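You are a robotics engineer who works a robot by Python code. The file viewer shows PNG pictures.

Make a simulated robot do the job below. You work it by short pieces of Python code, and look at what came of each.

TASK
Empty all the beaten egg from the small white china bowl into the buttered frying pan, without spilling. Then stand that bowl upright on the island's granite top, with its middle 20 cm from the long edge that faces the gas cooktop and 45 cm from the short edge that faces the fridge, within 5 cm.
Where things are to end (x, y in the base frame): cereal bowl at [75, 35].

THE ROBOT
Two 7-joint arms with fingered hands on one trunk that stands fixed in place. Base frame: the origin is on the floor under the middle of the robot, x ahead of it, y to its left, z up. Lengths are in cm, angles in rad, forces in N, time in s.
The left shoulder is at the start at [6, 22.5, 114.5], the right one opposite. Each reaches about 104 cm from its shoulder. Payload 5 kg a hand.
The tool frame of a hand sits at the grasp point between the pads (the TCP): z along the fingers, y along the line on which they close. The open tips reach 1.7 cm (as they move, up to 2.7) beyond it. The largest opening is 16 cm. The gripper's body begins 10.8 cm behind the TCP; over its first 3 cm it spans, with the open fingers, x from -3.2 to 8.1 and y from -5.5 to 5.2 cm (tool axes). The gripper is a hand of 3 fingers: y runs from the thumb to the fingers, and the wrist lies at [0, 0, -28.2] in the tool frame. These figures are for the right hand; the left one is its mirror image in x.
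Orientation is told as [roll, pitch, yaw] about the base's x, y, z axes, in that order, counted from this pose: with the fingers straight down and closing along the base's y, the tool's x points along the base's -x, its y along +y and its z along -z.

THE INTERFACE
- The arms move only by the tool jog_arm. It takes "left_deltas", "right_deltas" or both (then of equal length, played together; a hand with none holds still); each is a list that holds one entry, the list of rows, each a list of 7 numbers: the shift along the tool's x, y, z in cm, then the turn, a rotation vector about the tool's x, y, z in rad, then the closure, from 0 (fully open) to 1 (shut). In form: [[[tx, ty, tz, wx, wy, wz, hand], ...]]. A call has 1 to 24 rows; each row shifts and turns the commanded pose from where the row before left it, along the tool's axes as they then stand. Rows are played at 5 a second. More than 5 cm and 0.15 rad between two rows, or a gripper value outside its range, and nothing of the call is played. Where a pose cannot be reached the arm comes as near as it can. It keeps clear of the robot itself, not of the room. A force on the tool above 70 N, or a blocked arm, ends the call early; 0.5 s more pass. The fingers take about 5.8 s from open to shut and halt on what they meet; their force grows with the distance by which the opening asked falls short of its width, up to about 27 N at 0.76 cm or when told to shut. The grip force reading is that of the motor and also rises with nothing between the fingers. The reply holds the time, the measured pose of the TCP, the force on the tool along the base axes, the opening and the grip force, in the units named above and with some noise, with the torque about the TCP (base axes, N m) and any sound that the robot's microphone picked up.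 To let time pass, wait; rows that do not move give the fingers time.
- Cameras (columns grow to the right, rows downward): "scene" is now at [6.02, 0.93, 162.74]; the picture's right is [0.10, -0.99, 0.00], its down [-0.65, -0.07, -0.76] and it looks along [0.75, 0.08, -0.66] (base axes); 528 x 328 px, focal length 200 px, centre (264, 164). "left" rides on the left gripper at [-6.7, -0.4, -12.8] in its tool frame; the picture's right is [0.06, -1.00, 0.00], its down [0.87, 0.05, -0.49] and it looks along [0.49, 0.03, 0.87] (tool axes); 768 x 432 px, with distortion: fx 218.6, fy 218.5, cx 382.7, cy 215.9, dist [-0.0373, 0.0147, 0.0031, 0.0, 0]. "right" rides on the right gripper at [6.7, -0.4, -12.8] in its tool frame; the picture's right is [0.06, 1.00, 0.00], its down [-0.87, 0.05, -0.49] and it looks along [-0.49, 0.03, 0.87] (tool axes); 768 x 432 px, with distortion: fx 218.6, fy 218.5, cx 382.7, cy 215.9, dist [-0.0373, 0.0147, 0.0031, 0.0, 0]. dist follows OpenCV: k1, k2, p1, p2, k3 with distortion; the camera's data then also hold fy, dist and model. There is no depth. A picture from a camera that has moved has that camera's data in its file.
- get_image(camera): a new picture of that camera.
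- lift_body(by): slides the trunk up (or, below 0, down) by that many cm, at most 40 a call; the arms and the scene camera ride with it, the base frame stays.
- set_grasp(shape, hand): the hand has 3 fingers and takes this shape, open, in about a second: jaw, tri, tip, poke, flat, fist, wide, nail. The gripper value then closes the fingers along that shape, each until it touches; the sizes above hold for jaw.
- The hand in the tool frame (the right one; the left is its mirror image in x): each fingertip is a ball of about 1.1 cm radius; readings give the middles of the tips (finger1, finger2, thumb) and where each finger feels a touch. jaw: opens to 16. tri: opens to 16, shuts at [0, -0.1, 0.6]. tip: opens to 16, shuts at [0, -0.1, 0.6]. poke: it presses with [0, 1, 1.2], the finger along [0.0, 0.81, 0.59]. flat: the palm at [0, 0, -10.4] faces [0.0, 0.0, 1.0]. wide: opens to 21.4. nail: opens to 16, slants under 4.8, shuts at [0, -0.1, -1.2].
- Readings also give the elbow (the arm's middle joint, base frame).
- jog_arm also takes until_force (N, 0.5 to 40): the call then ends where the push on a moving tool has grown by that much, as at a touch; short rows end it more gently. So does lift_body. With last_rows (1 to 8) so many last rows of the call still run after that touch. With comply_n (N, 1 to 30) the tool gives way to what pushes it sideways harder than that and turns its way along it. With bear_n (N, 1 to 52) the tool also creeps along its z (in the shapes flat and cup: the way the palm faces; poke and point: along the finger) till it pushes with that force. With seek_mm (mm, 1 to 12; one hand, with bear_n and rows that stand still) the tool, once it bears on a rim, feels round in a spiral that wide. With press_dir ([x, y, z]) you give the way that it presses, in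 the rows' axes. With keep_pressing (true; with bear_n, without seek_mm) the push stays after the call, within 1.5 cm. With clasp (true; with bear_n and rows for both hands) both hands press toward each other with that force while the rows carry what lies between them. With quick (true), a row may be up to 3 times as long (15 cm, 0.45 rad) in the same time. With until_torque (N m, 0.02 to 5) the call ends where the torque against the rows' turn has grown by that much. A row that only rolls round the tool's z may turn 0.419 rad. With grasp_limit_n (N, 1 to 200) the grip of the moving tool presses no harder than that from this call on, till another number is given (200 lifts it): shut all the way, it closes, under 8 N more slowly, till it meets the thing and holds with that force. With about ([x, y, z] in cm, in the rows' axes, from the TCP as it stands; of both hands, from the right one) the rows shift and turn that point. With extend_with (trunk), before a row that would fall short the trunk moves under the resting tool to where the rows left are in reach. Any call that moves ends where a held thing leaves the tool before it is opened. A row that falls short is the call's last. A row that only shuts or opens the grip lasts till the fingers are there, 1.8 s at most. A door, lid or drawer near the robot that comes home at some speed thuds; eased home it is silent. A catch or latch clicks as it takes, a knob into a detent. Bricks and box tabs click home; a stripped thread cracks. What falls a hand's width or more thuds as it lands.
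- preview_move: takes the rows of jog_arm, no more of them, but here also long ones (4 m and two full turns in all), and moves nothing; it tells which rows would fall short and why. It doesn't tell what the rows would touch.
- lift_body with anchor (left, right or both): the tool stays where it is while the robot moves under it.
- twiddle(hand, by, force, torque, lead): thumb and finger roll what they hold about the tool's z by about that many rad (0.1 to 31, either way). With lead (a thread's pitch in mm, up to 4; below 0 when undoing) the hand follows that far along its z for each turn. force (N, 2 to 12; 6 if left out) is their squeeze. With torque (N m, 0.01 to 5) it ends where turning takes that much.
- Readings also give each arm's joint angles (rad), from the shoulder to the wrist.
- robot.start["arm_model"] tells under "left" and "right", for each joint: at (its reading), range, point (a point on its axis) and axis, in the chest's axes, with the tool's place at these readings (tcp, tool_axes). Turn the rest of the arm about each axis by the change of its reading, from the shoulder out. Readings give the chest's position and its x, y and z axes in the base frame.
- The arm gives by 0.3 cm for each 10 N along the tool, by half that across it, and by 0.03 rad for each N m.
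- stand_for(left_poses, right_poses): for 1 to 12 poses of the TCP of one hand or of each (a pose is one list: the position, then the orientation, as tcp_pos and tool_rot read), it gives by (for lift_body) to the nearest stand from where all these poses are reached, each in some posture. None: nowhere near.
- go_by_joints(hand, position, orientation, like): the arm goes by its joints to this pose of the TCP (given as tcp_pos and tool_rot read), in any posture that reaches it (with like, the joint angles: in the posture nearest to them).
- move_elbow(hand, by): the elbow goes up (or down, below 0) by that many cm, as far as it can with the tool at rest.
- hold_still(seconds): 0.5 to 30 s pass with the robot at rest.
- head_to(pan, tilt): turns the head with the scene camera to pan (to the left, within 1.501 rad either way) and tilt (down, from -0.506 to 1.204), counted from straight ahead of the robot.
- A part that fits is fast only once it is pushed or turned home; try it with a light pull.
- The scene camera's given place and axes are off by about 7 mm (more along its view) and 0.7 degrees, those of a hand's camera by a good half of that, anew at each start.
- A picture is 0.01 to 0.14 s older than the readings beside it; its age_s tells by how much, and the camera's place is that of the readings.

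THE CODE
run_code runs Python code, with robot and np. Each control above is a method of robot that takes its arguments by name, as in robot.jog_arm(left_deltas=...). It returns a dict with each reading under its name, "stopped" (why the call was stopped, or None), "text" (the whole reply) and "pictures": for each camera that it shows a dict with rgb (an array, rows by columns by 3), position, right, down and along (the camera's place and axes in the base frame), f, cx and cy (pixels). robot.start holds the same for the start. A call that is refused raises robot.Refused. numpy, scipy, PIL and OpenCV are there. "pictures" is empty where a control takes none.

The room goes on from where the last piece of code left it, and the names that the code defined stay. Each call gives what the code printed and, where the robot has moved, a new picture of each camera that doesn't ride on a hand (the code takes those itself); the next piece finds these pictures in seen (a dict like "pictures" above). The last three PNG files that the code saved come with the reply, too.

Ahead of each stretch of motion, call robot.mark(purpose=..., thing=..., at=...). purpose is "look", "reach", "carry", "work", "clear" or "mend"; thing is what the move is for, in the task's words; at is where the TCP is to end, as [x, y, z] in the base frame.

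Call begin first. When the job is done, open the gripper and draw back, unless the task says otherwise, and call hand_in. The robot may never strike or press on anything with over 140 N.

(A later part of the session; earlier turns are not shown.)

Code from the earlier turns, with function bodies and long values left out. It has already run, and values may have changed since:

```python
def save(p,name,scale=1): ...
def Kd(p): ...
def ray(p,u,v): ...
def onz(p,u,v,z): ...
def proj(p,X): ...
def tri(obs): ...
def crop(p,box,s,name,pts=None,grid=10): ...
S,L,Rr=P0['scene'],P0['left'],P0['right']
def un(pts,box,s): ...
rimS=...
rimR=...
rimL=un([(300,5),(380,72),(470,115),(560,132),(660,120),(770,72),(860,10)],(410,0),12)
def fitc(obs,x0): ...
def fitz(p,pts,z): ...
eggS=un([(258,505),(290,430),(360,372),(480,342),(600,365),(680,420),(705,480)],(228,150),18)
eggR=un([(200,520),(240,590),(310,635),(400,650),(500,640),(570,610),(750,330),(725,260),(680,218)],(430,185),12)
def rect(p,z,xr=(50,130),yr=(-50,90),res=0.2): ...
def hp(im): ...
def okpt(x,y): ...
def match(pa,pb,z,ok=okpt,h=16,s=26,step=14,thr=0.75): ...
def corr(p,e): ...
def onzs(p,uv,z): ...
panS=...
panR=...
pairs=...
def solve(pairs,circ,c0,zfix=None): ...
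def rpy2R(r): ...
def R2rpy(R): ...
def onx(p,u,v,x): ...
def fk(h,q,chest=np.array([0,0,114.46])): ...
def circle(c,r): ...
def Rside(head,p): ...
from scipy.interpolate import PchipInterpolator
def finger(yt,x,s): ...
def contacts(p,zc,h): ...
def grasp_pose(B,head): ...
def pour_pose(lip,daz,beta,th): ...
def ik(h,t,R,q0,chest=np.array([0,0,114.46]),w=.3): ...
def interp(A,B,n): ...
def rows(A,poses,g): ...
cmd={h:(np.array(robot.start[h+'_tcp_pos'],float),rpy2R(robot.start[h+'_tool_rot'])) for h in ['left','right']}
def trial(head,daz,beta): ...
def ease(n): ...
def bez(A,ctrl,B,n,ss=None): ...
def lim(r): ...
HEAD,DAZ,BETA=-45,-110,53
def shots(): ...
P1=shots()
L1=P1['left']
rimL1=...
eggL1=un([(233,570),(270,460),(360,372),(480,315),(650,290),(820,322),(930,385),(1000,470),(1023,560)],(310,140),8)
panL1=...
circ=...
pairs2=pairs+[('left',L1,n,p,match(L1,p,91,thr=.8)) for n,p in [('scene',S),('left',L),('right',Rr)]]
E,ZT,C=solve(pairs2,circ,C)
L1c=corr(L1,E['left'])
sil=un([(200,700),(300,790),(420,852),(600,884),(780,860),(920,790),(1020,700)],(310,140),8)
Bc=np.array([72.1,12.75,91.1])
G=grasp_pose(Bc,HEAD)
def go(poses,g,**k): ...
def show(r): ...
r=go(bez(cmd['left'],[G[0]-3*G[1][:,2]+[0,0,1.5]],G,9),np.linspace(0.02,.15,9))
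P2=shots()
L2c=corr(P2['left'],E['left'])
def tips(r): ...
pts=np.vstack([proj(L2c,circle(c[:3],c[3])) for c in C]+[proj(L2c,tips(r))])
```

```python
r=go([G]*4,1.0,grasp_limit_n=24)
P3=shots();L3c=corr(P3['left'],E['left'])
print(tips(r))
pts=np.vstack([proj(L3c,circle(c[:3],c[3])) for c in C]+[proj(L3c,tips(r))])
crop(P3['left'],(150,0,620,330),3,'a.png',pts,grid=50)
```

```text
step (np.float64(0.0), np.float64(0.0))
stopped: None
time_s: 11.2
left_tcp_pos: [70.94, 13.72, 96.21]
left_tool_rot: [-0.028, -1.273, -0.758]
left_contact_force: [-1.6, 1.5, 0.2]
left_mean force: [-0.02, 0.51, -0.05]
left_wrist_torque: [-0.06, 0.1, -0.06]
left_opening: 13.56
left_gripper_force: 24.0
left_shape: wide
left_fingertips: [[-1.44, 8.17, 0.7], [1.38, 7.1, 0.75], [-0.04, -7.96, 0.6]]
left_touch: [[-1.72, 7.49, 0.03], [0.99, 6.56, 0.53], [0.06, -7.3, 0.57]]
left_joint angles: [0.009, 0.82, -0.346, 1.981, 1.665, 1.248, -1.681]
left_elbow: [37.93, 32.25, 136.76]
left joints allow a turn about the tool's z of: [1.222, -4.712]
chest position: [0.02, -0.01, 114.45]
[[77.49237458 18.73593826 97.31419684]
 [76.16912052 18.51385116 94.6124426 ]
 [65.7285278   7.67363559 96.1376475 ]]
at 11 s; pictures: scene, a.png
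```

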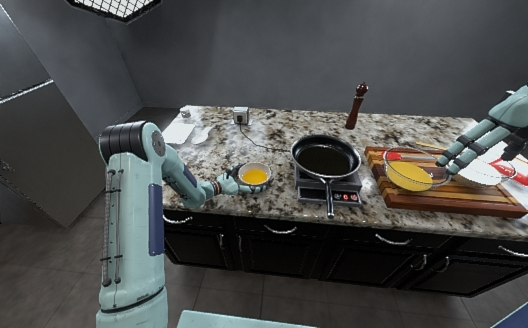

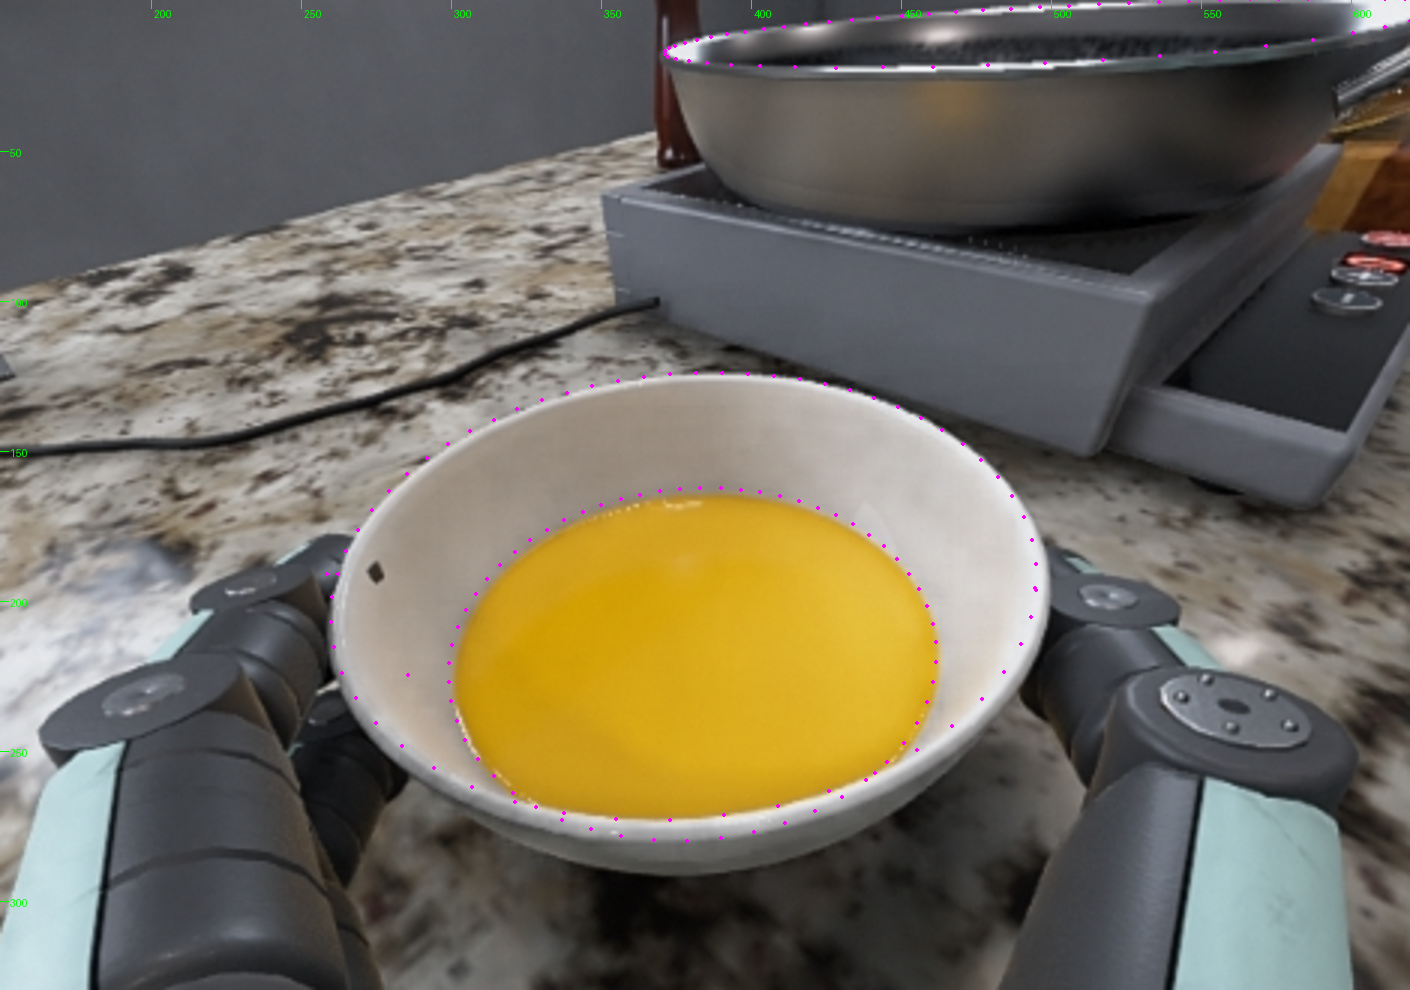

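```python
PP0=pour_pose([82,-19,113.5],DAZ,BETA,0)
robot.mark(purpose='carry',thing='small white china bowl',at=[float(v) for v in PP0[0].round(1)])
U=(G[0]+[0,0,5],G[1])
r=go(bez(G,[],U,7),1.0)
P4=shots()
crop(P4['left'],(150,0,620,330),3,'a.png',pts[:60],grid=50)
```

```text
step (np.float64(0.94), np.float64(0.0))
stopped: None
time_s: 13.0
left_tcp_pos: [70.93, 13.9, 101.27]
left_tool_rot: [-0.012, -1.27, -0.772]
left_contact_force: [0.0, -0.1, -5.0]
left_wrist_torque: [0.05, 0.03, -0.02]
left_opening: 13.46
left_gripper_force: 23.6
left_shape: wide
left_fingertips: [[-1.57, 7.96, 0.79], [1.38, 7.1, 0.75], [0.0, -7.86, 0.63]]
left_touch: [[-1.7, 7.18, 0.36], [1.1, 6.39, 0.72], [0.1, -7.09, 0.1]]
left_joint angles: [-0.042, 0.707, -0.365, 2.009, 1.646, 1.18, -1.576]
left_elbow: [34.85, 32.19, 140.75]
left joints allow a turn about the tool's z of: [1.396, -4.538]
chest position: [0.05, -0.02, 114.45]
at 13 s; pictures: scene, a.png
```

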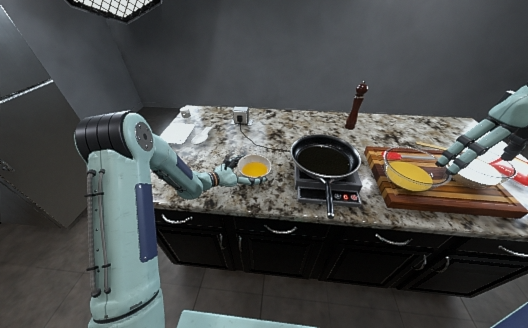

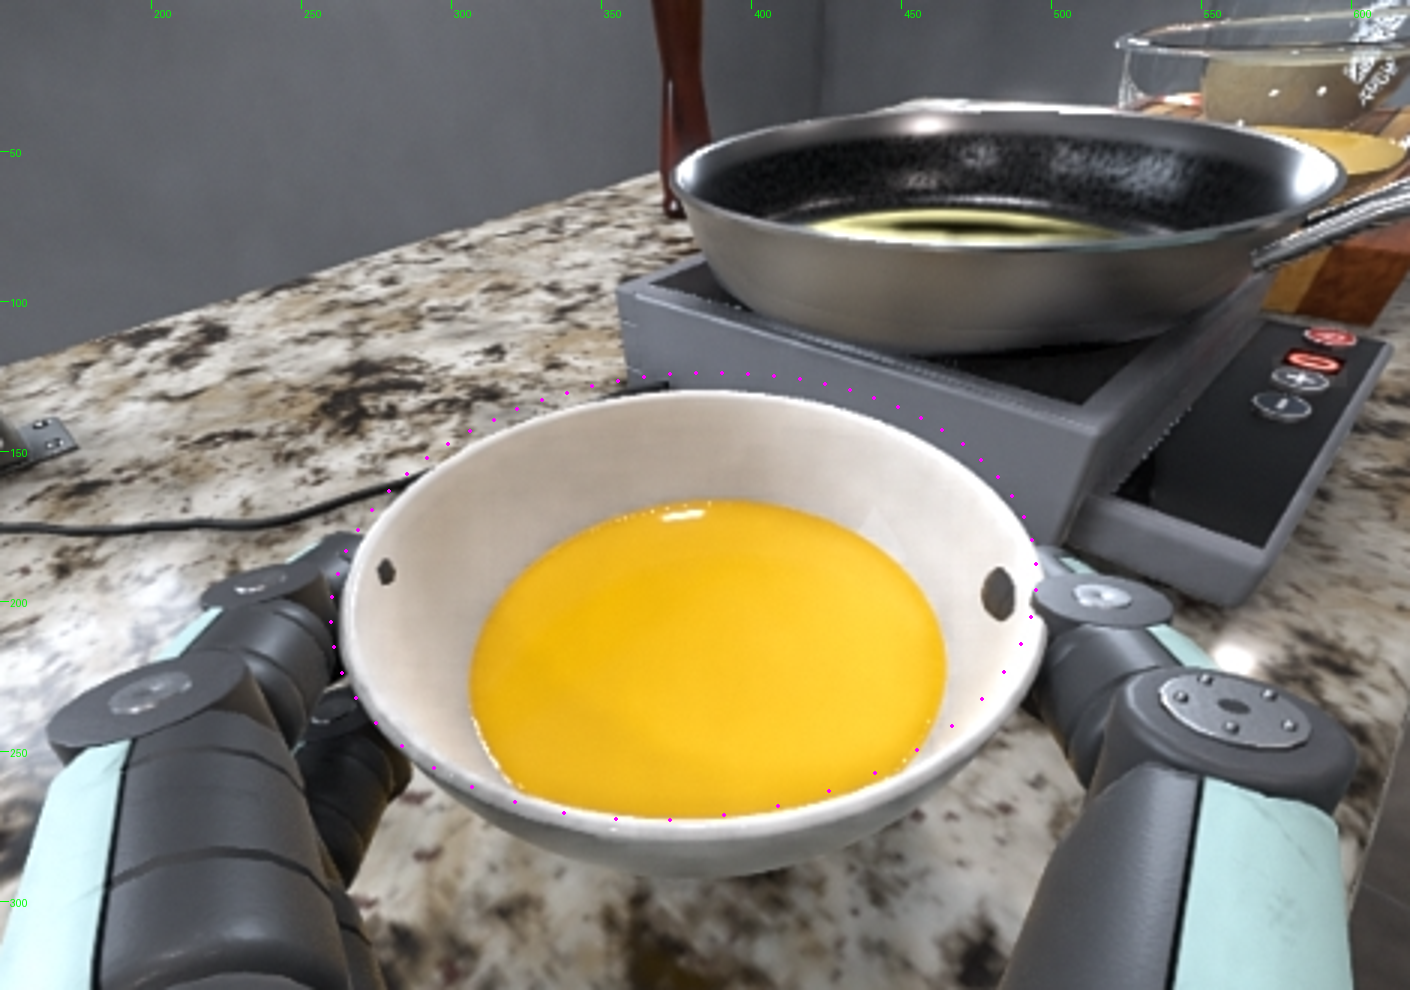

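```python
LIP=np.array([81.5,-17.0])
lipz=PchipInterpolator([0,30,60,90,125],[113.3,109.8,107,106.3,106.3])
PP=lambda t:pour_pose([*LIP,float(lipz(t))],DAZ,BETA,t)
bw=np.vstack([circle(Bc+[0,0,h-.3],rad) for h,rad in [(0,4),(1,4.7),(2,5.5),(3.4,6.4),(5,7.1),(6.9,7.55)]])
body=(bw-G[0])@G[1];rad=np.zeros(len(body))
for yt,x,s in [(8,-1.5,1),(7.1,1.5,1),(7.9,0,-1)]:
    P,rr_=finger(yt,x,s);body=np.vstack([body,P]);rad=np.r_[rad,rr_]
ex=np.array([[0,2.5,-13,3.8],[0,-2.5,-13,3.8],[0,0,-20,4],[0,0,-28,6],[-6.7,0,-13,3.5]]);body=np.vstack([body,ex[:,:3]]);rad=np.r_[rad,ex[:,3]]
th2=np.linspace(0,2*np.pi,200)
obs=np.vstack([np.array([82.4,-19.3,z])+q*np.stack([np.cos(th2),np.sin(th2),0*th2],1) for z,q in [(104.1,15.8),(101,14.5),(99,12),(99,8),(99,4)]]+[np.linspace([66,-18,104],[45,-16.2,109],30)])
from scipy.spatial import cKDTree
T=cKDTree(obs)
clr=lambda p:round(float((T.query(body@p[1].T+p[0])[0]-rad).min()),1)
carry=bez(cmd['left'],[[71,14,114],[77,4,114]],PP(0),20)
print([clr(p) for p in carry]);print([(t,clr(PP(t))) for t in range(0,126,10)])
pv=robot.preview_move(left_deltas=rows(cmd['left'],carry[3::4]+[PP(t) for t in range(10,121,10)],1))['text'];print(pv)
if min(clr(p) for p in carry)>2 and 'every row' in pv:
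    robot.mark(purpose='carry',thing='small white china bowl',at=[float(v) for v in PP(0)[0].round(1)])
    r=go(carry,1.0)
    P5=shots();crop(P5['left'],(150,0,620,330),3,'a.png',pts[:60],grid=50)
```

```text
[10.3, 10.2, 10.2, 10.2, 10.0, 9.7, 9.3, 8.6, 7.8, 6.8, 5.5, 4.1, 3.3, 3.2, 3.0, 2.8, 2.5, 2.3, 2.6, 3.0]
[(0, 3.0), (10, 3.0), (20, 3.5), (30, 4.0), (40, 4.4), (50, 4.8), (60, 5.5), (70, 6.3), (80, 6.8), (90, 7.1), (100, 7.4), (110, 7.5), (120, 7.4)]
every row is in reach
left fingertips at the last pose, as now bent (base frame): [[83.5, -24.6, 118.9], [83.1, -21.8, 120.2], [76.5, -14.2, 108.9]]
step (np.float64(2.17), np.float64(0.014))
stopped: None
time_s: 18.2
left_tcp_pos: [83.26, -8.46, 111.49]
left_tool_rot: [0.001, -1.275, -0.989]
left_contact_force: [0.2, 0.0, -5.6]
left_wrist_torque: [0.04, 0.06, 0.02]
left_opening: 13.41
left_gripper_force: 23.9
left_shape: wide
left_fingertips: [[-1.57, 7.96, 0.79], [1.38, 7.1, 0.75], [0.0, -7.86, 0.63]]
left_touch: [[-1.61, 7.16, 0.28], [1.08, 6.5, 0.73], [0.18, -7.1, 0.07]]
left_joint angles: [-0.325, 0.915, -0.286, 1.384, 1.478, 0.873, -0.88]
left_elbow: [38.83, 20.81, 138.17]
left joints allow a turn about the tool's z of: [2.094, -3.84]
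chest position: [0.06, -0.03, 114.45]
at 18 s; pictures: scene, a.png
```

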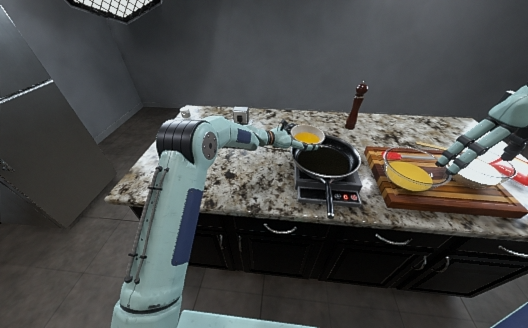

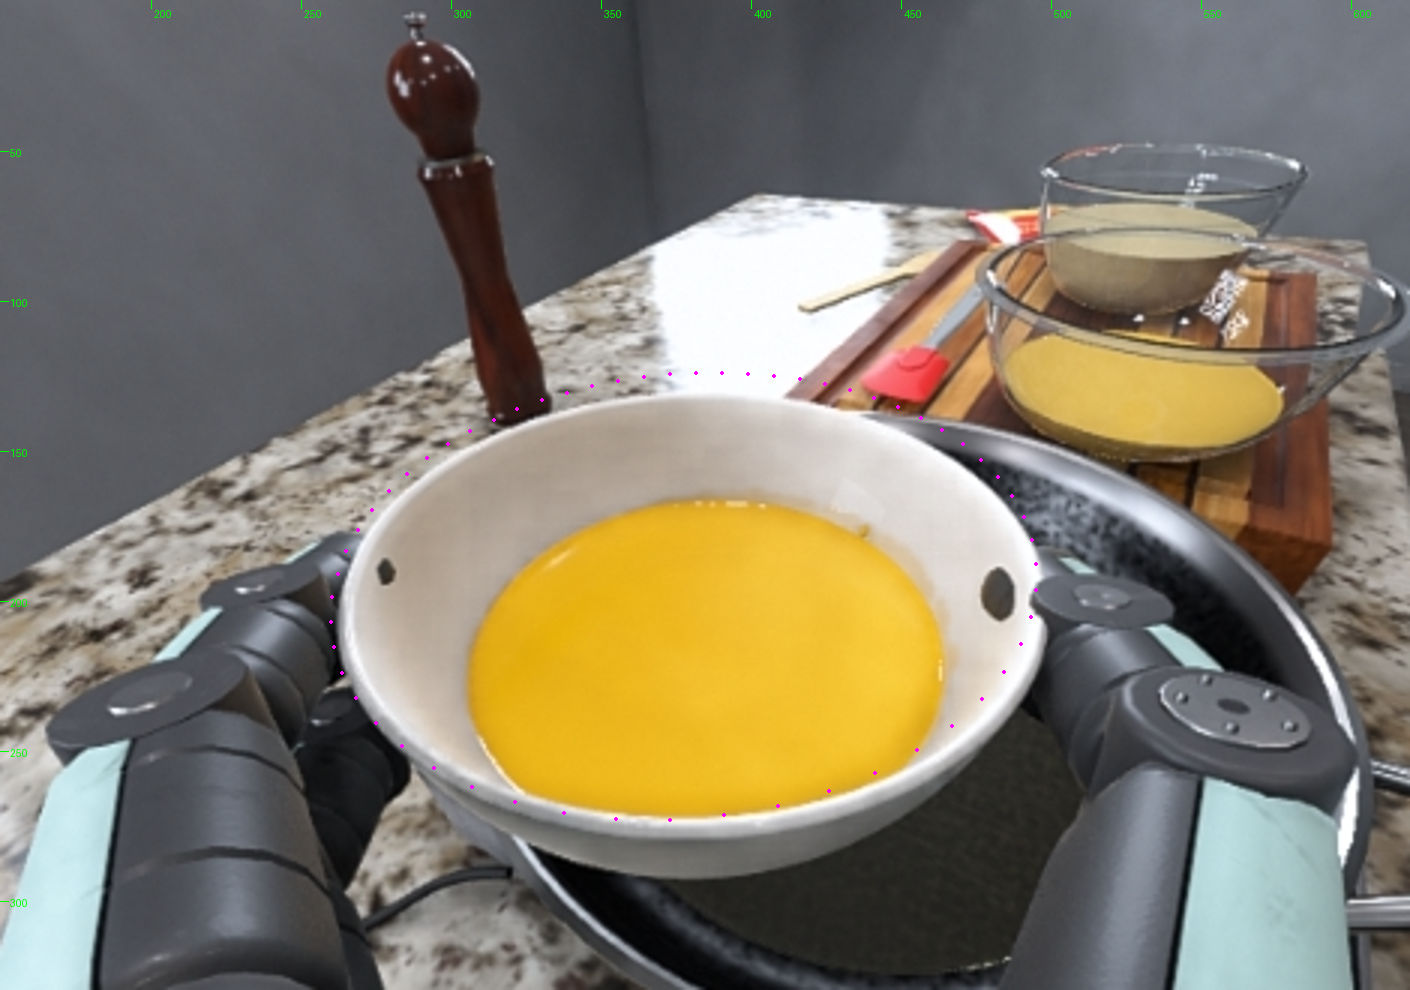

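```python
robot.mark(purpose='work',thing='beaten egg into the buttered frying pan',at=[float(v) for v in PP(110)[0].round(1)])
ts=list([2,5.5,9.5,13.5,17.5,21,24])+list(np.linspace(26,58,17))
r=go([PP(t) for t in ts],1.0)
P6=shots();crop(P6['left'],(150,0,700,400),2,'a.png',pts[:60],grid=50);crop(P6['scene'],(260,90,400,230),6,'b.png',grid=0);crop(P6['right'],(350,220,520,380),5,'c.png',grid=0)
```

```text
step (np.float64(0.24), np.float64(0.07))
stopped: None
time_s: 24.2
left_tcp_pos: [82.37, -10.98, 113.29]
left_tool_rot: [0.811, -0.365, -1.665]
left_contact_force: [0.0, -0.3, -4.1]
left_wrist_torque: [-0.03, 0.03, 0.01]
left_opening: 13.41
left_gripper_force: 24.4
left_shape: wide
left_fingertips: [[-1.57, 7.96, 0.79], [1.5, 6.95, 0.69], [0.0, -7.86, 0.63]]
left_touch: [[-1.71, 7.28, 0.32], [0.97, 6.41, 0.72], [0.15, -7.03, 0.13]]
left_joint angles: [-0.935, 1.002, -0.862, 1.347, 0.901, 0.435, -0.387]
left_elbow: [29.33, 4.28, 141.87]
left joints allow a turn about the tool's z of: [4.014, -3.665]
chest position: [0.05, -0.04, 114.51]
at 26 s; pictures: scene, a.png, b.png, c.png
```

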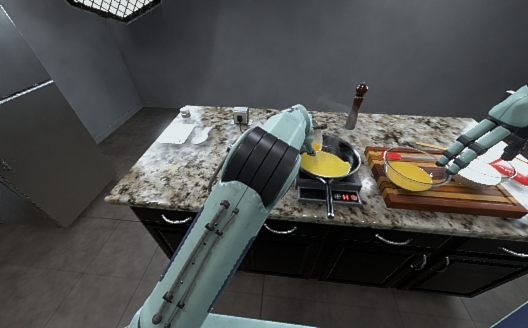

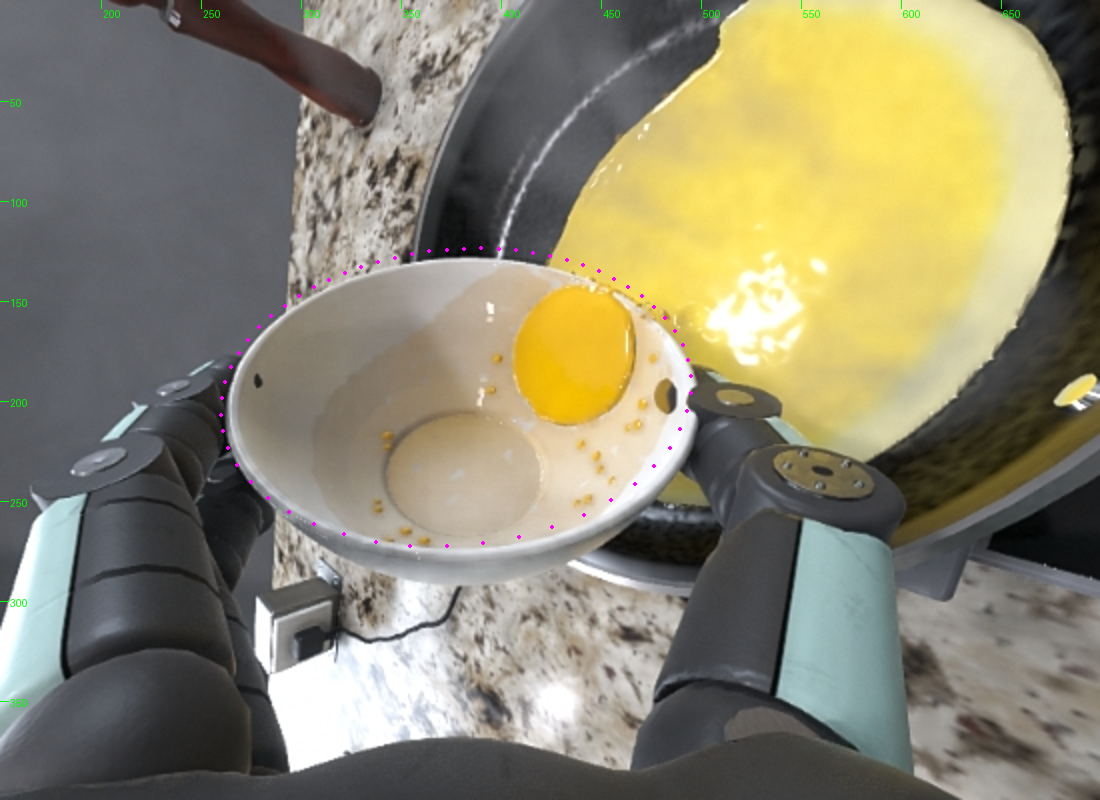

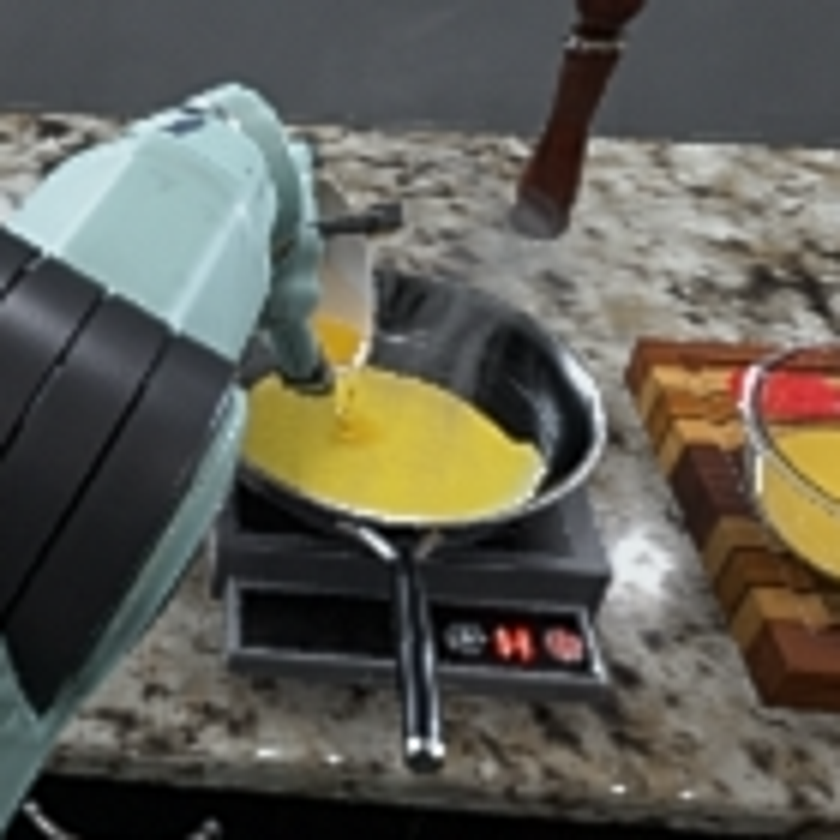

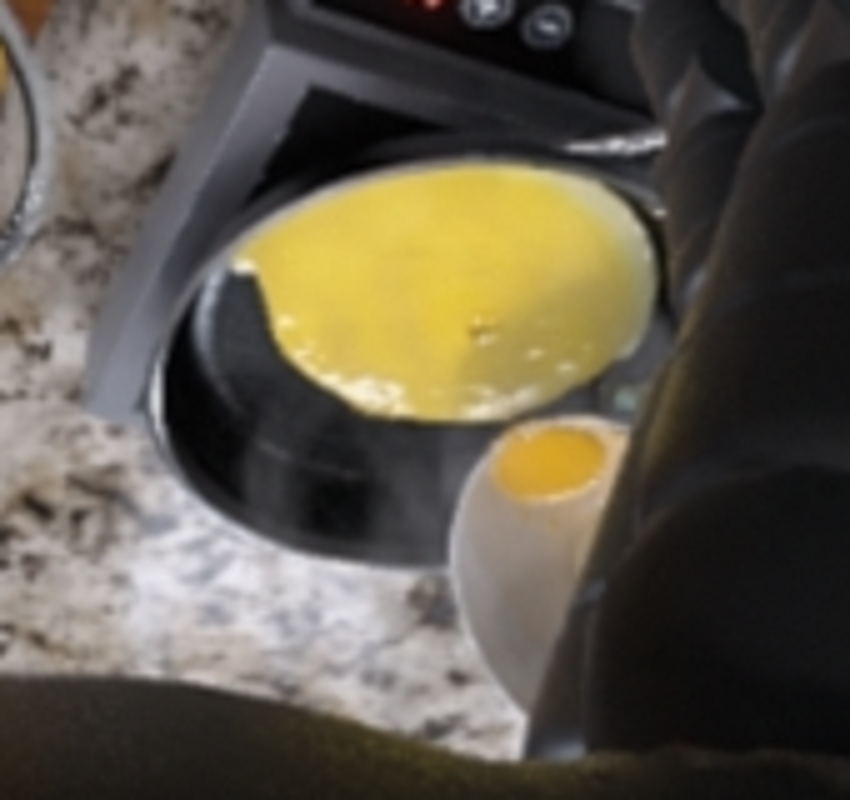

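```python
ts=list(58+(105-58)*ease(16))
r=go([PP(t) for t in ts],1.0)
if r['stopped'] is None: r=robot.hold_still(seconds=3);show(r)
P7=shots();crop(P7['left'],(150,0,700,400),2,'a.png',pts[:60],grid=50);crop(P7['right'],(350,220,520,380),5,'c.png',grid=0)
```

```text
step (np.float64(0.57), np.float64(0.068))
stopped: None
time_s: 33.8
left_tcp_pos: [80.17, -17.05, 115.06]
left_tool_rot: [1.018, 0.428, -1.658]
left_contact_force: [-0.4, 0.5, -2.4]
left_wrist_torque: [-0.05, 0.04, 0.04]
left_opening: 13.36
left_gripper_force: 23.9
left_shape: wide
left_fingertips: [[-1.53, 8.07, 0.68], [1.54, 7.11, 0.74], [0.0, -7.86, 0.63]]
left_touch: [[-1.67, 7.2, 0.16], [1.03, 6.37, 0.71], [0.1, -7.08, 0.24]]
left_joint angles: [-1.281, 1.548, -1.484, 1.159, 0.476, 0.646, -0.052]
left_elbow: [21.29, -12.64, 127.6]
left joints allow a turn about the tool's z of: [3.84, -3.491]
chest position: [0.03, -0.04, 114.42]
stopped: None
time_s: 37.0
left_tcp_pos: [80.18, -17.05, 115.06]
left_tool_rot: [1.018, 0.43, -1.658]
left_contact_force: [-0.5, 0.1, -3.1]
left_mean force: [-0.04, 0.13, -3.47]
left_wrist_torque: [-0.07, 0.09, 0.01]
left_opening: 13.36
left_gripper_force: 24.6
left_shape: wide
left_fingertips: [[-1.53, 8.07, 0.68], [1.54, 7.11, 0.74], [0.0, -7.86, 0.63]]
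left_touch: [[-1.69, 7.19, 0.19], [1.02, 6.43, 0.63], [0.04, -7.1, 0.18]]
left_joint angles: [-1.281, 1.548, -1.484, 1.159, 0.476, 0.648, -0.052]
left_elbow: [21.29, -12.64, 127.6]
chest position: [0.04, -0.05, 114.42]
at 37 s; pictures: scene, a.png, c.png
```

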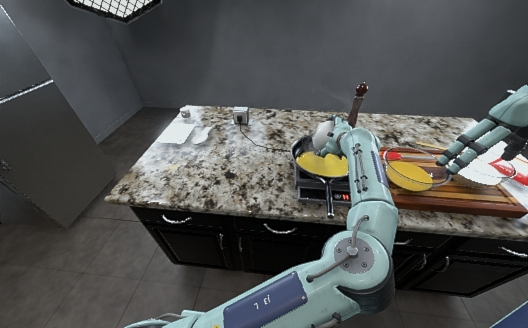

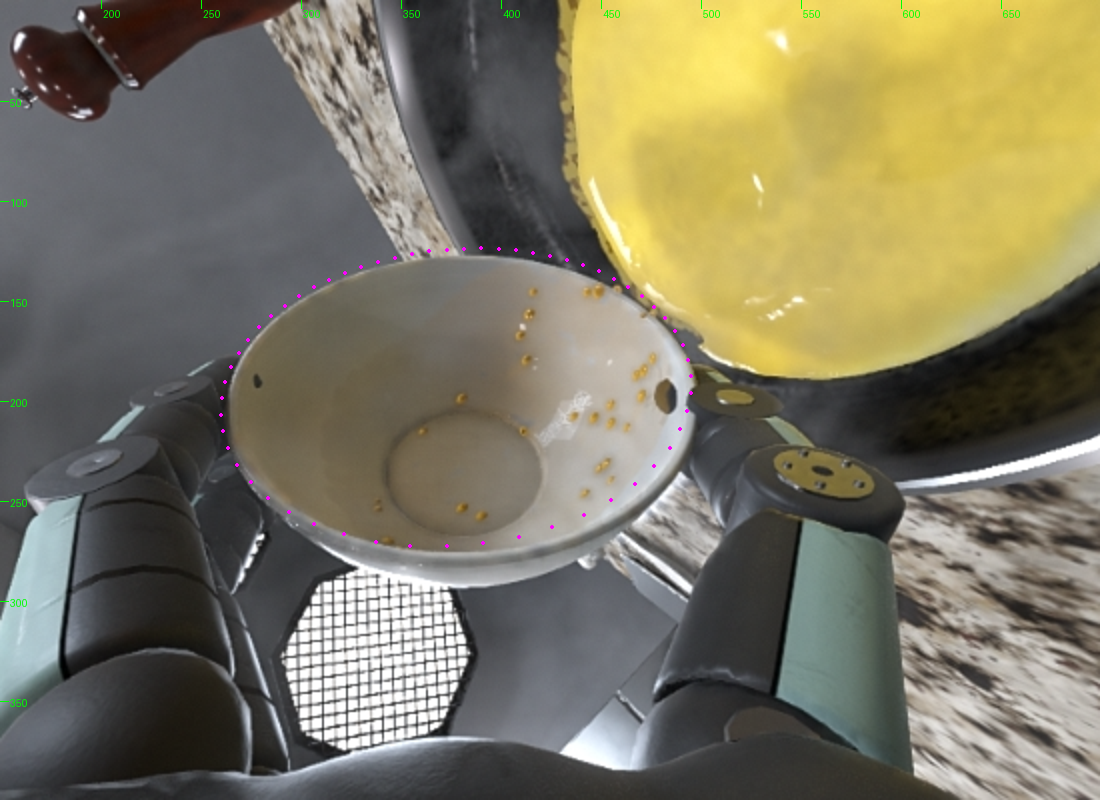

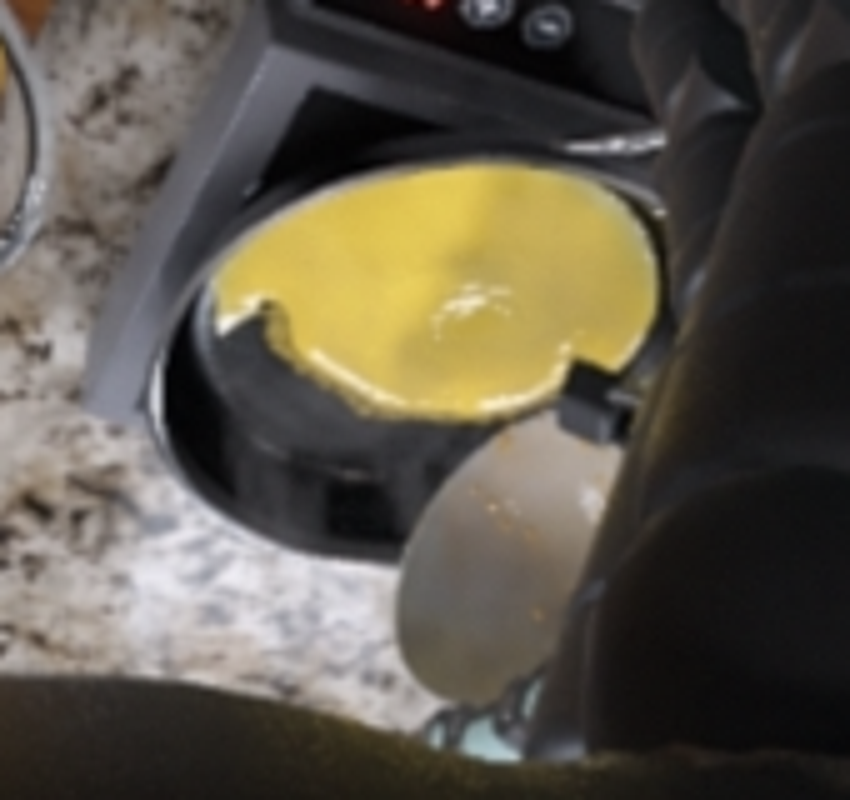

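```python
r=robot.hold_still(seconds=2.5);print(r['left_mean force'])
P8=shots();crop(P8['left'],(240,90,560,310),4,'a.png',grid=50)
F=grasp_pose([75,35,91.1],-28)
above=(F[0]+[0,0,1.6],F[1])
back=[PP(t) for t in 105-105*ease(19)]
back=[(p[0]+[0,0,1.2*s],p[1]) for p,s in zip(back,ease(19))]
carry2=bez(back[-1],[[79,15,115],[F[0][0],F[0][1],111]],above,22)
print([clr(p) for p in back+carry2],lim(rows(cmd['left'],back,1)),lim(rows(back[-1],carry2,1)))
print(robot.preview_move(left_deltas=rows(cmd['left'],back[::2]+carry2[1::2]+[F],1))['text'])
```

```text
[-0.01, 0.09, -3.3]
[7.4, 7.4, 7.3, 7.2, 7.1, 7.0, 6.7, 6.1, 5.5, 5.2, 5.0, 4.9, 4.7, 4.5, 4.3, 4.0, 3.9, 3.8, 3.9, 3.4, 3.4, 3.6, 3.7, 3.9, 5.7, 8.3, 11.0, 13.7, 16.5, 19.1, 21.6, 23.9, 25.8, 27.4, 28.7, 29.7, 30.5, 31.0, 31.4, 31.7, 31.8] (np.float64(0.93), np.float64(0.128)) (np.float64(3.49), np.float64(0.03))
every row is in reach
left fingertips at the last pose, as now bent (base frame): [[78.3, 42.3, 97.4], [77.1, 41.9, 94.5], [70.4, 28.5, 96.0]]
at 39 s; pictures: scene, a.png
```

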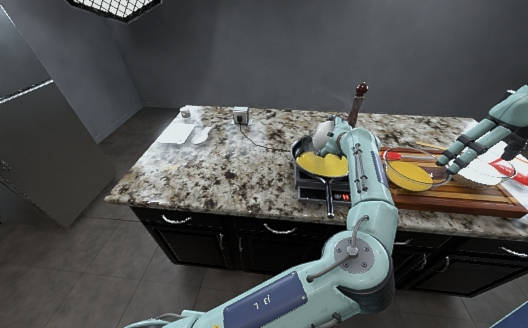

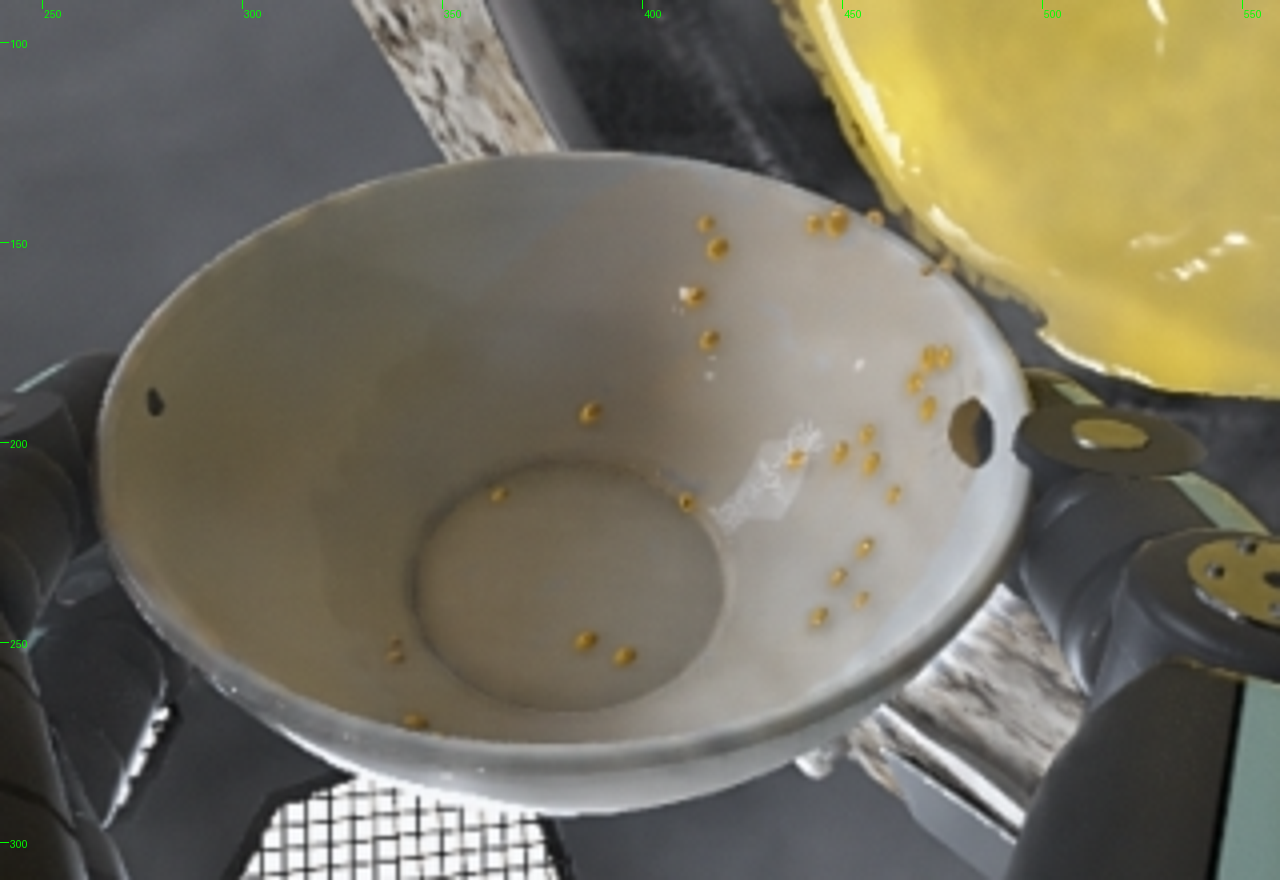

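```python
robot.mark(purpose='carry',thing='small white china bowl',at=[float(v) for v in F[0].round(1)])
r=go(back,1.0)
if r['stopped'] is None and np.linalg.norm(np.array(r['left_tcp_pos'])-back[-1][0])<.8:
    r=go(carry2,1.0)
P9=shots();L9c=corr(P9['left'],E['left'])
crop(P9['left'],(240,90,560,310),4,'a.png',proj(L9c,circle([75,35,97.95+1.3],7.34)),grid=50);save(P9['left'],'b.png',2)
```

```text
step (np.float64(0.93), np.float64(0.128))
stopped: None
time_s: 43.7
left_tcp_pos: [83.09, -8.61, 112.58]
left_tool_rot: [0.001, -1.276, -1.0]
left_contact_force: [1.0, -0.2, -2.9]
left_wrist_torque: [0.02, 0.06, -0.01]
left_opening: 13.38
left_gripper_force: 23.9
left_shape: wide
left_fingertips: [[-1.53, 8.07, 0.68], [1.54, 7.11, 0.74], [0.0, -7.86, 0.63]]
left_touch: [[-1.65, 7.29, 0.21], [1.08, 6.46, 0.77], [0.08, -7.15, 0.09]]
left_joint angles: [-0.33, 0.902, -0.286, 1.377, 1.447, 0.873, -0.846]
left_elbow: [38.51, 21.06, 138.48]
left joints allow a turn about the tool's z of: [4.014, -3.84]
chest position: [0.03, -0.03, 114.56]
step (np.float64(3.49), np.float64(0.03))
stopped: None
time_s: 48.7
left_tcp_pos: [73.52, 35.69, 97.65]
left_tool_rot: [-0.003, -1.273, -0.485]
left_contact_force: [-0.3, -0.3, -3.1]
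left_wrist_torque: [0.0, 0.06, 0.03]
left_opening: 13.38
left_gripper_force: 23.9
left_shape: wide
left_fingertips: [[-1.53, 8.07, 0.68], [1.54, 7.11, 0.74], [0.0, -7.86, 0.63]]
left_touch: [[-1.67, 7.29, 0.24], [1.05, 6.5, 0.73], [0.13, -7.14, 0.08]]
left_joint angles: [0.255, 0.738, -0.405, 1.864, 1.611, 1.255, -1.546]
left_elbow: [34.34, 40.26, 136.85]
left joints allow a turn about the tool's z of: [1.396, -4.538]
chest position: [-0.05, -0.0, 114.53]
at 49 s; pictures: scene, a.png, b.png
```

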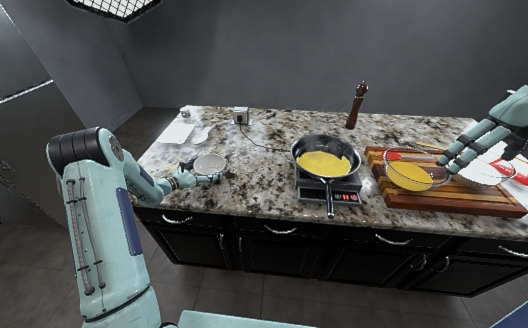

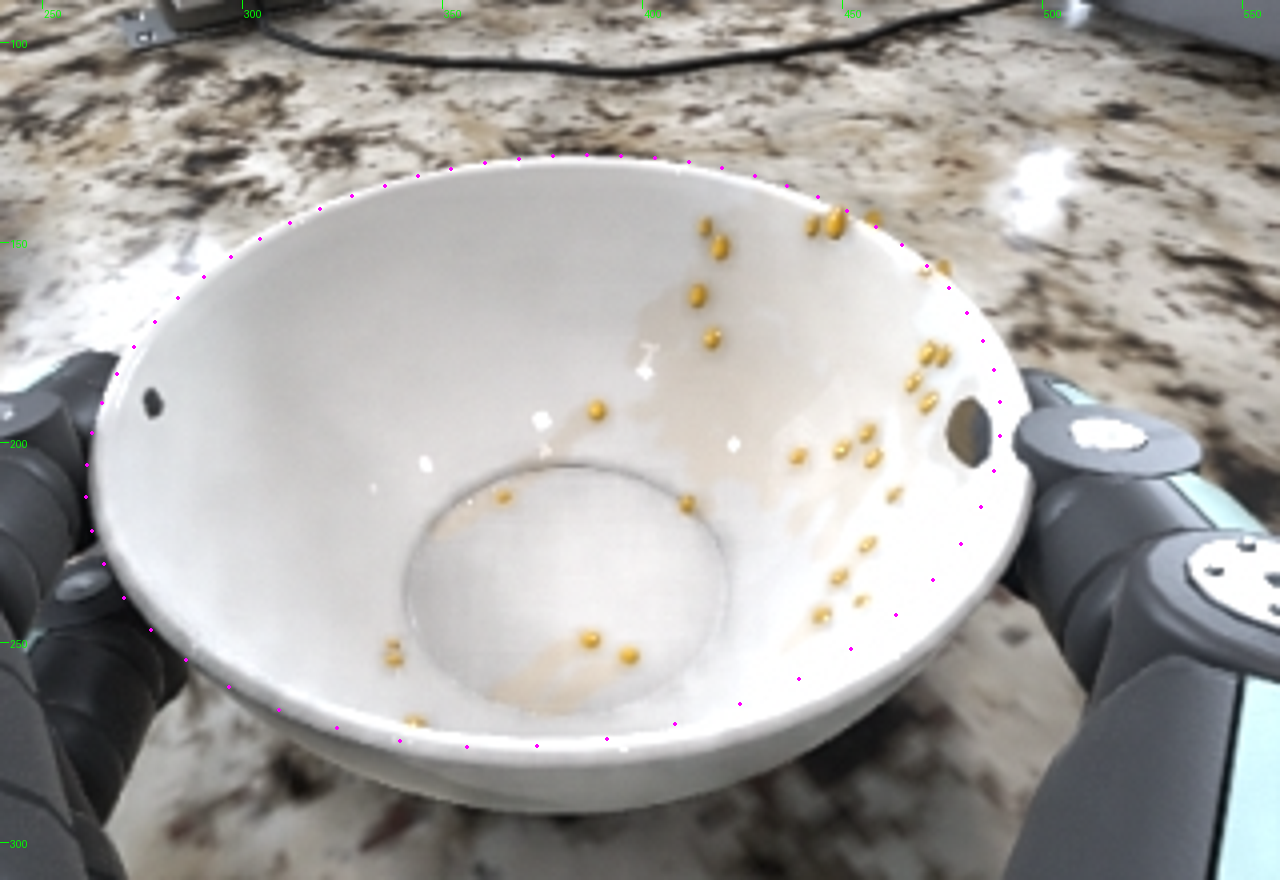

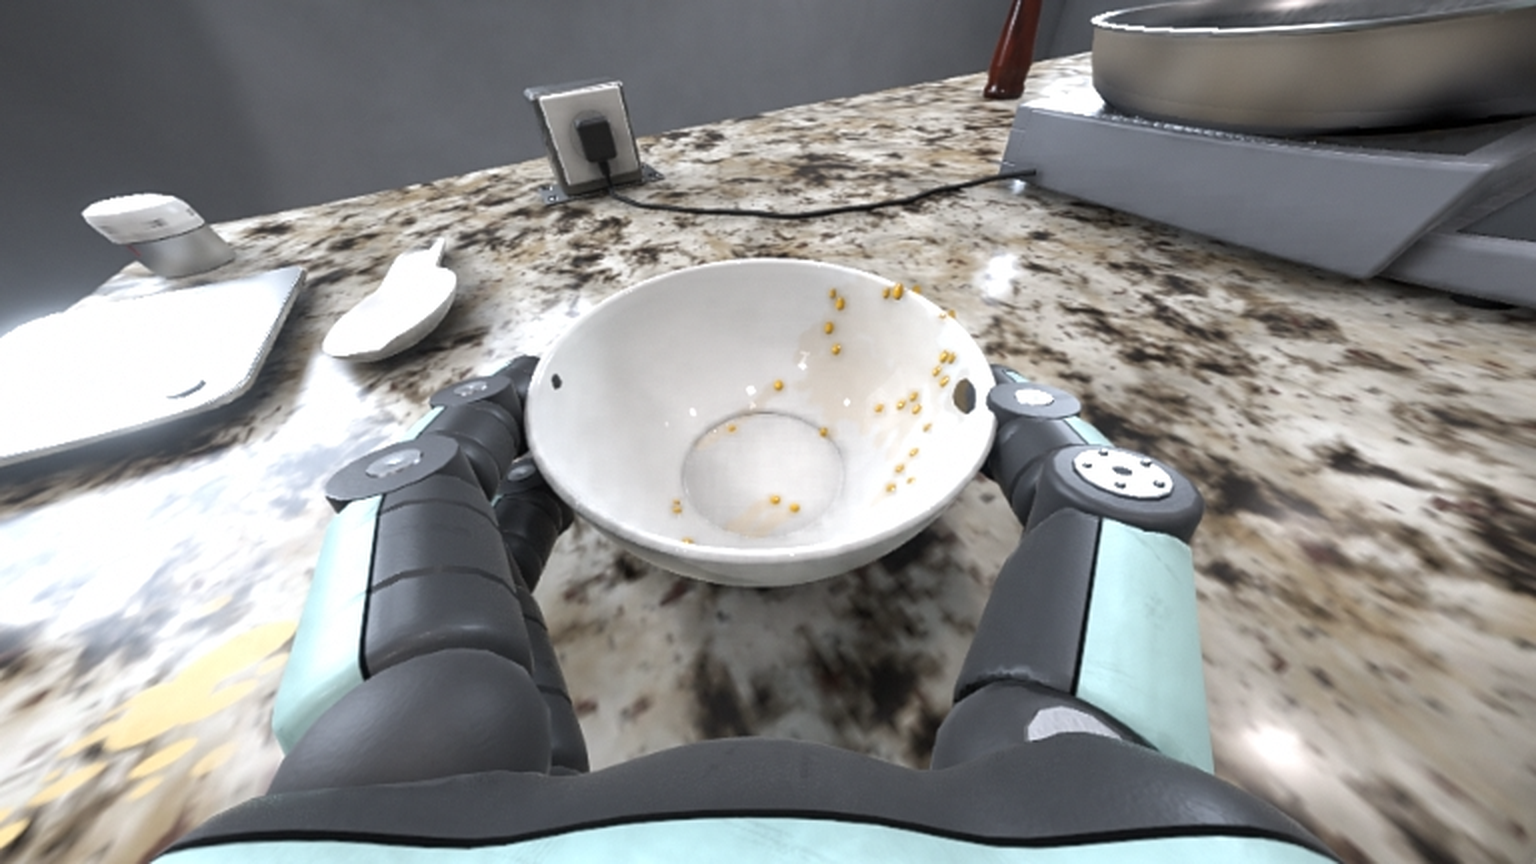

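```python
r=go(interp(cmd['left'],(F[0]+[0,0,-.1],F[1]),8),1.0,until_force=3.5)
```

```text
step (np.float64(0.21), np.float64(0.0))
stopped: stopped in row 8 (left hand): the force on the tool changed by as much as was asked; the commanded pose now lies on the row's line, as far along as the tool got
time_s: 50.8
left_tcp_pos: [73.46, 35.72, 96.72]
left_tool_rot: [-0.012, -1.273, -0.478]
left_contact_force: [-1.1, -0.5, -1.6]
left_wrist_torque: [-0.03, 0.07, -0.02]
left_opening: 13.38
left_gripper_force: 24.1
left_shape: wide
left_fingertips: [[-1.53, 8.07, 0.68], [1.54, 7.11, 0.74], [0.0, -7.86, 0.63]]
left_touch: [[-1.73, 7.33, 0.22], [1.09, 6.52, 0.55], [0.17, -6.95, 0.1]]
left_joint angles: [0.267, 0.763, -0.4, 1.852, 1.613, 1.265, -1.56]
left_elbow: [34.8, 40.45, 136.12]
left joints allow a turn about the tool's z of: [1.396, -4.538]
chest position: [-0.05, -0.0, 114.53]
stopped in row 8 (left hand): the force on the tool changed by as much as was asked; the commanded pose now lies on the row's line, as far along as the tool got
at 51 s; pictures: scene
```

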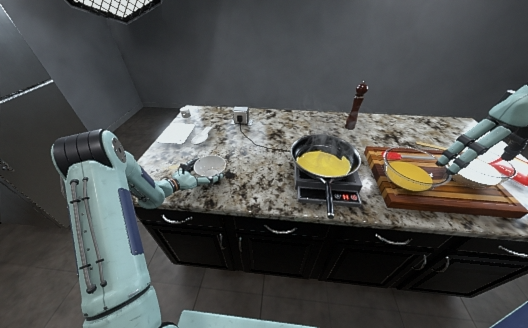

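```python
A=cmd['left'];OUT=(A[0]-17*A[1][:,2]+[0,0,11],A[1])
robot.mark(purpose='clear',thing='small white china bowl',at=[float(v) for v in OUT[0].round(1)])
r=go([A],0.1)
if r['left_opening']>17.5:
    r=go(bez(A,[A[0]-9*A[1][:,2]+[0,0,1.5]],OUT,10),0.0)
P10=shots();Lf=corr(P10['left'],E['left']);Sf=corr(P10['scene'],E['scene'])
crop(Lf,(0,0,768,432),2,'a.png',proj(Lf,circle([75,35,97.97],7.34)),grid=0)
crop(Sf,(90,70,470,250),4,'b.png',np.vstack([proj(Sf,circle([75,35,97.97],7.34)[::4]),proj(Sf,circle(C[1,:3],C[1,3])[::3])]),grid=0)
Lc=corr(L,E['left']);print([onz(Lc,u/2,v/2,ZT-.7).round(1) for u,v in [(275,5),(330,120),(500,179),(900,150),(1200,127)]])
```

```text
step (np.float64(0.0), np.float64(0.0))
stopped: None
time_s: 53.0
left_tcp_pos: [73.47, 35.72, 96.7]
left_tool_rot: [-0.004, -1.277, -0.486]
left_contact_force: [0.1, -0.8, 0.2]
left_mean force: [-0.26, 0.09, -0.47]
left_wrist_torque: [0.0, 0.03, 0.0]
left_opening: 19.21
left_gripper_force: 0.1
left_shape: wide
left_fingertips: [[-1.5, 10.77, -0.5], [1.51, 10.74, -0.42], [-0.02, -10.92, -0.61]]
left_joint angles: [0.267, 0.763, -0.398, 1.852, 1.616, 1.265, -1.566]
left_elbow: [34.8, 40.45, 136.12]
left joints allow a turn about the tool's z of: [1.396, -4.538]
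chest position: [-0.06, -0.01, 114.53]
step (np.float64(3.07), np.float64(0.0))
stopped: None
time_s: 55.4
left_tcp_pos: [59.01, 43.31, 112.53]
left_tool_rot: [-0.004, -1.276, -0.484]
left_contact_force: [0.5, -0.3, 0.0]
left_wrist_torque: [-0.01, 0.01, 0.01]
left_opening: 21.35
left_gripper_force: 0.1
left_shape: wide
left_fingertips: [[-1.49, 11.81, -1.07], [1.49, 11.76, -1.14], [-0.01, -11.88, -1.49]]
left_joint angles: [0.333, 0.251, -0.522, 2.087, 1.187, 1.295, -1.328]
left_elbow: [17.9, 41.18, 148.42]
left joints allow a turn about the tool's z of: [1.571, -4.363]
chest position: [-0.04, -0.0, 114.53]
[array([72. , 79.3, 90.5]), array([62.3, 79.6, 90.5]), array([54.8, 61.6, 90.5]), array([54.4, 11.6, 90.5]), array([ 54.7, -24.2,  90.5])]
at 55 s; pictures: scene, a.png, b.png
```

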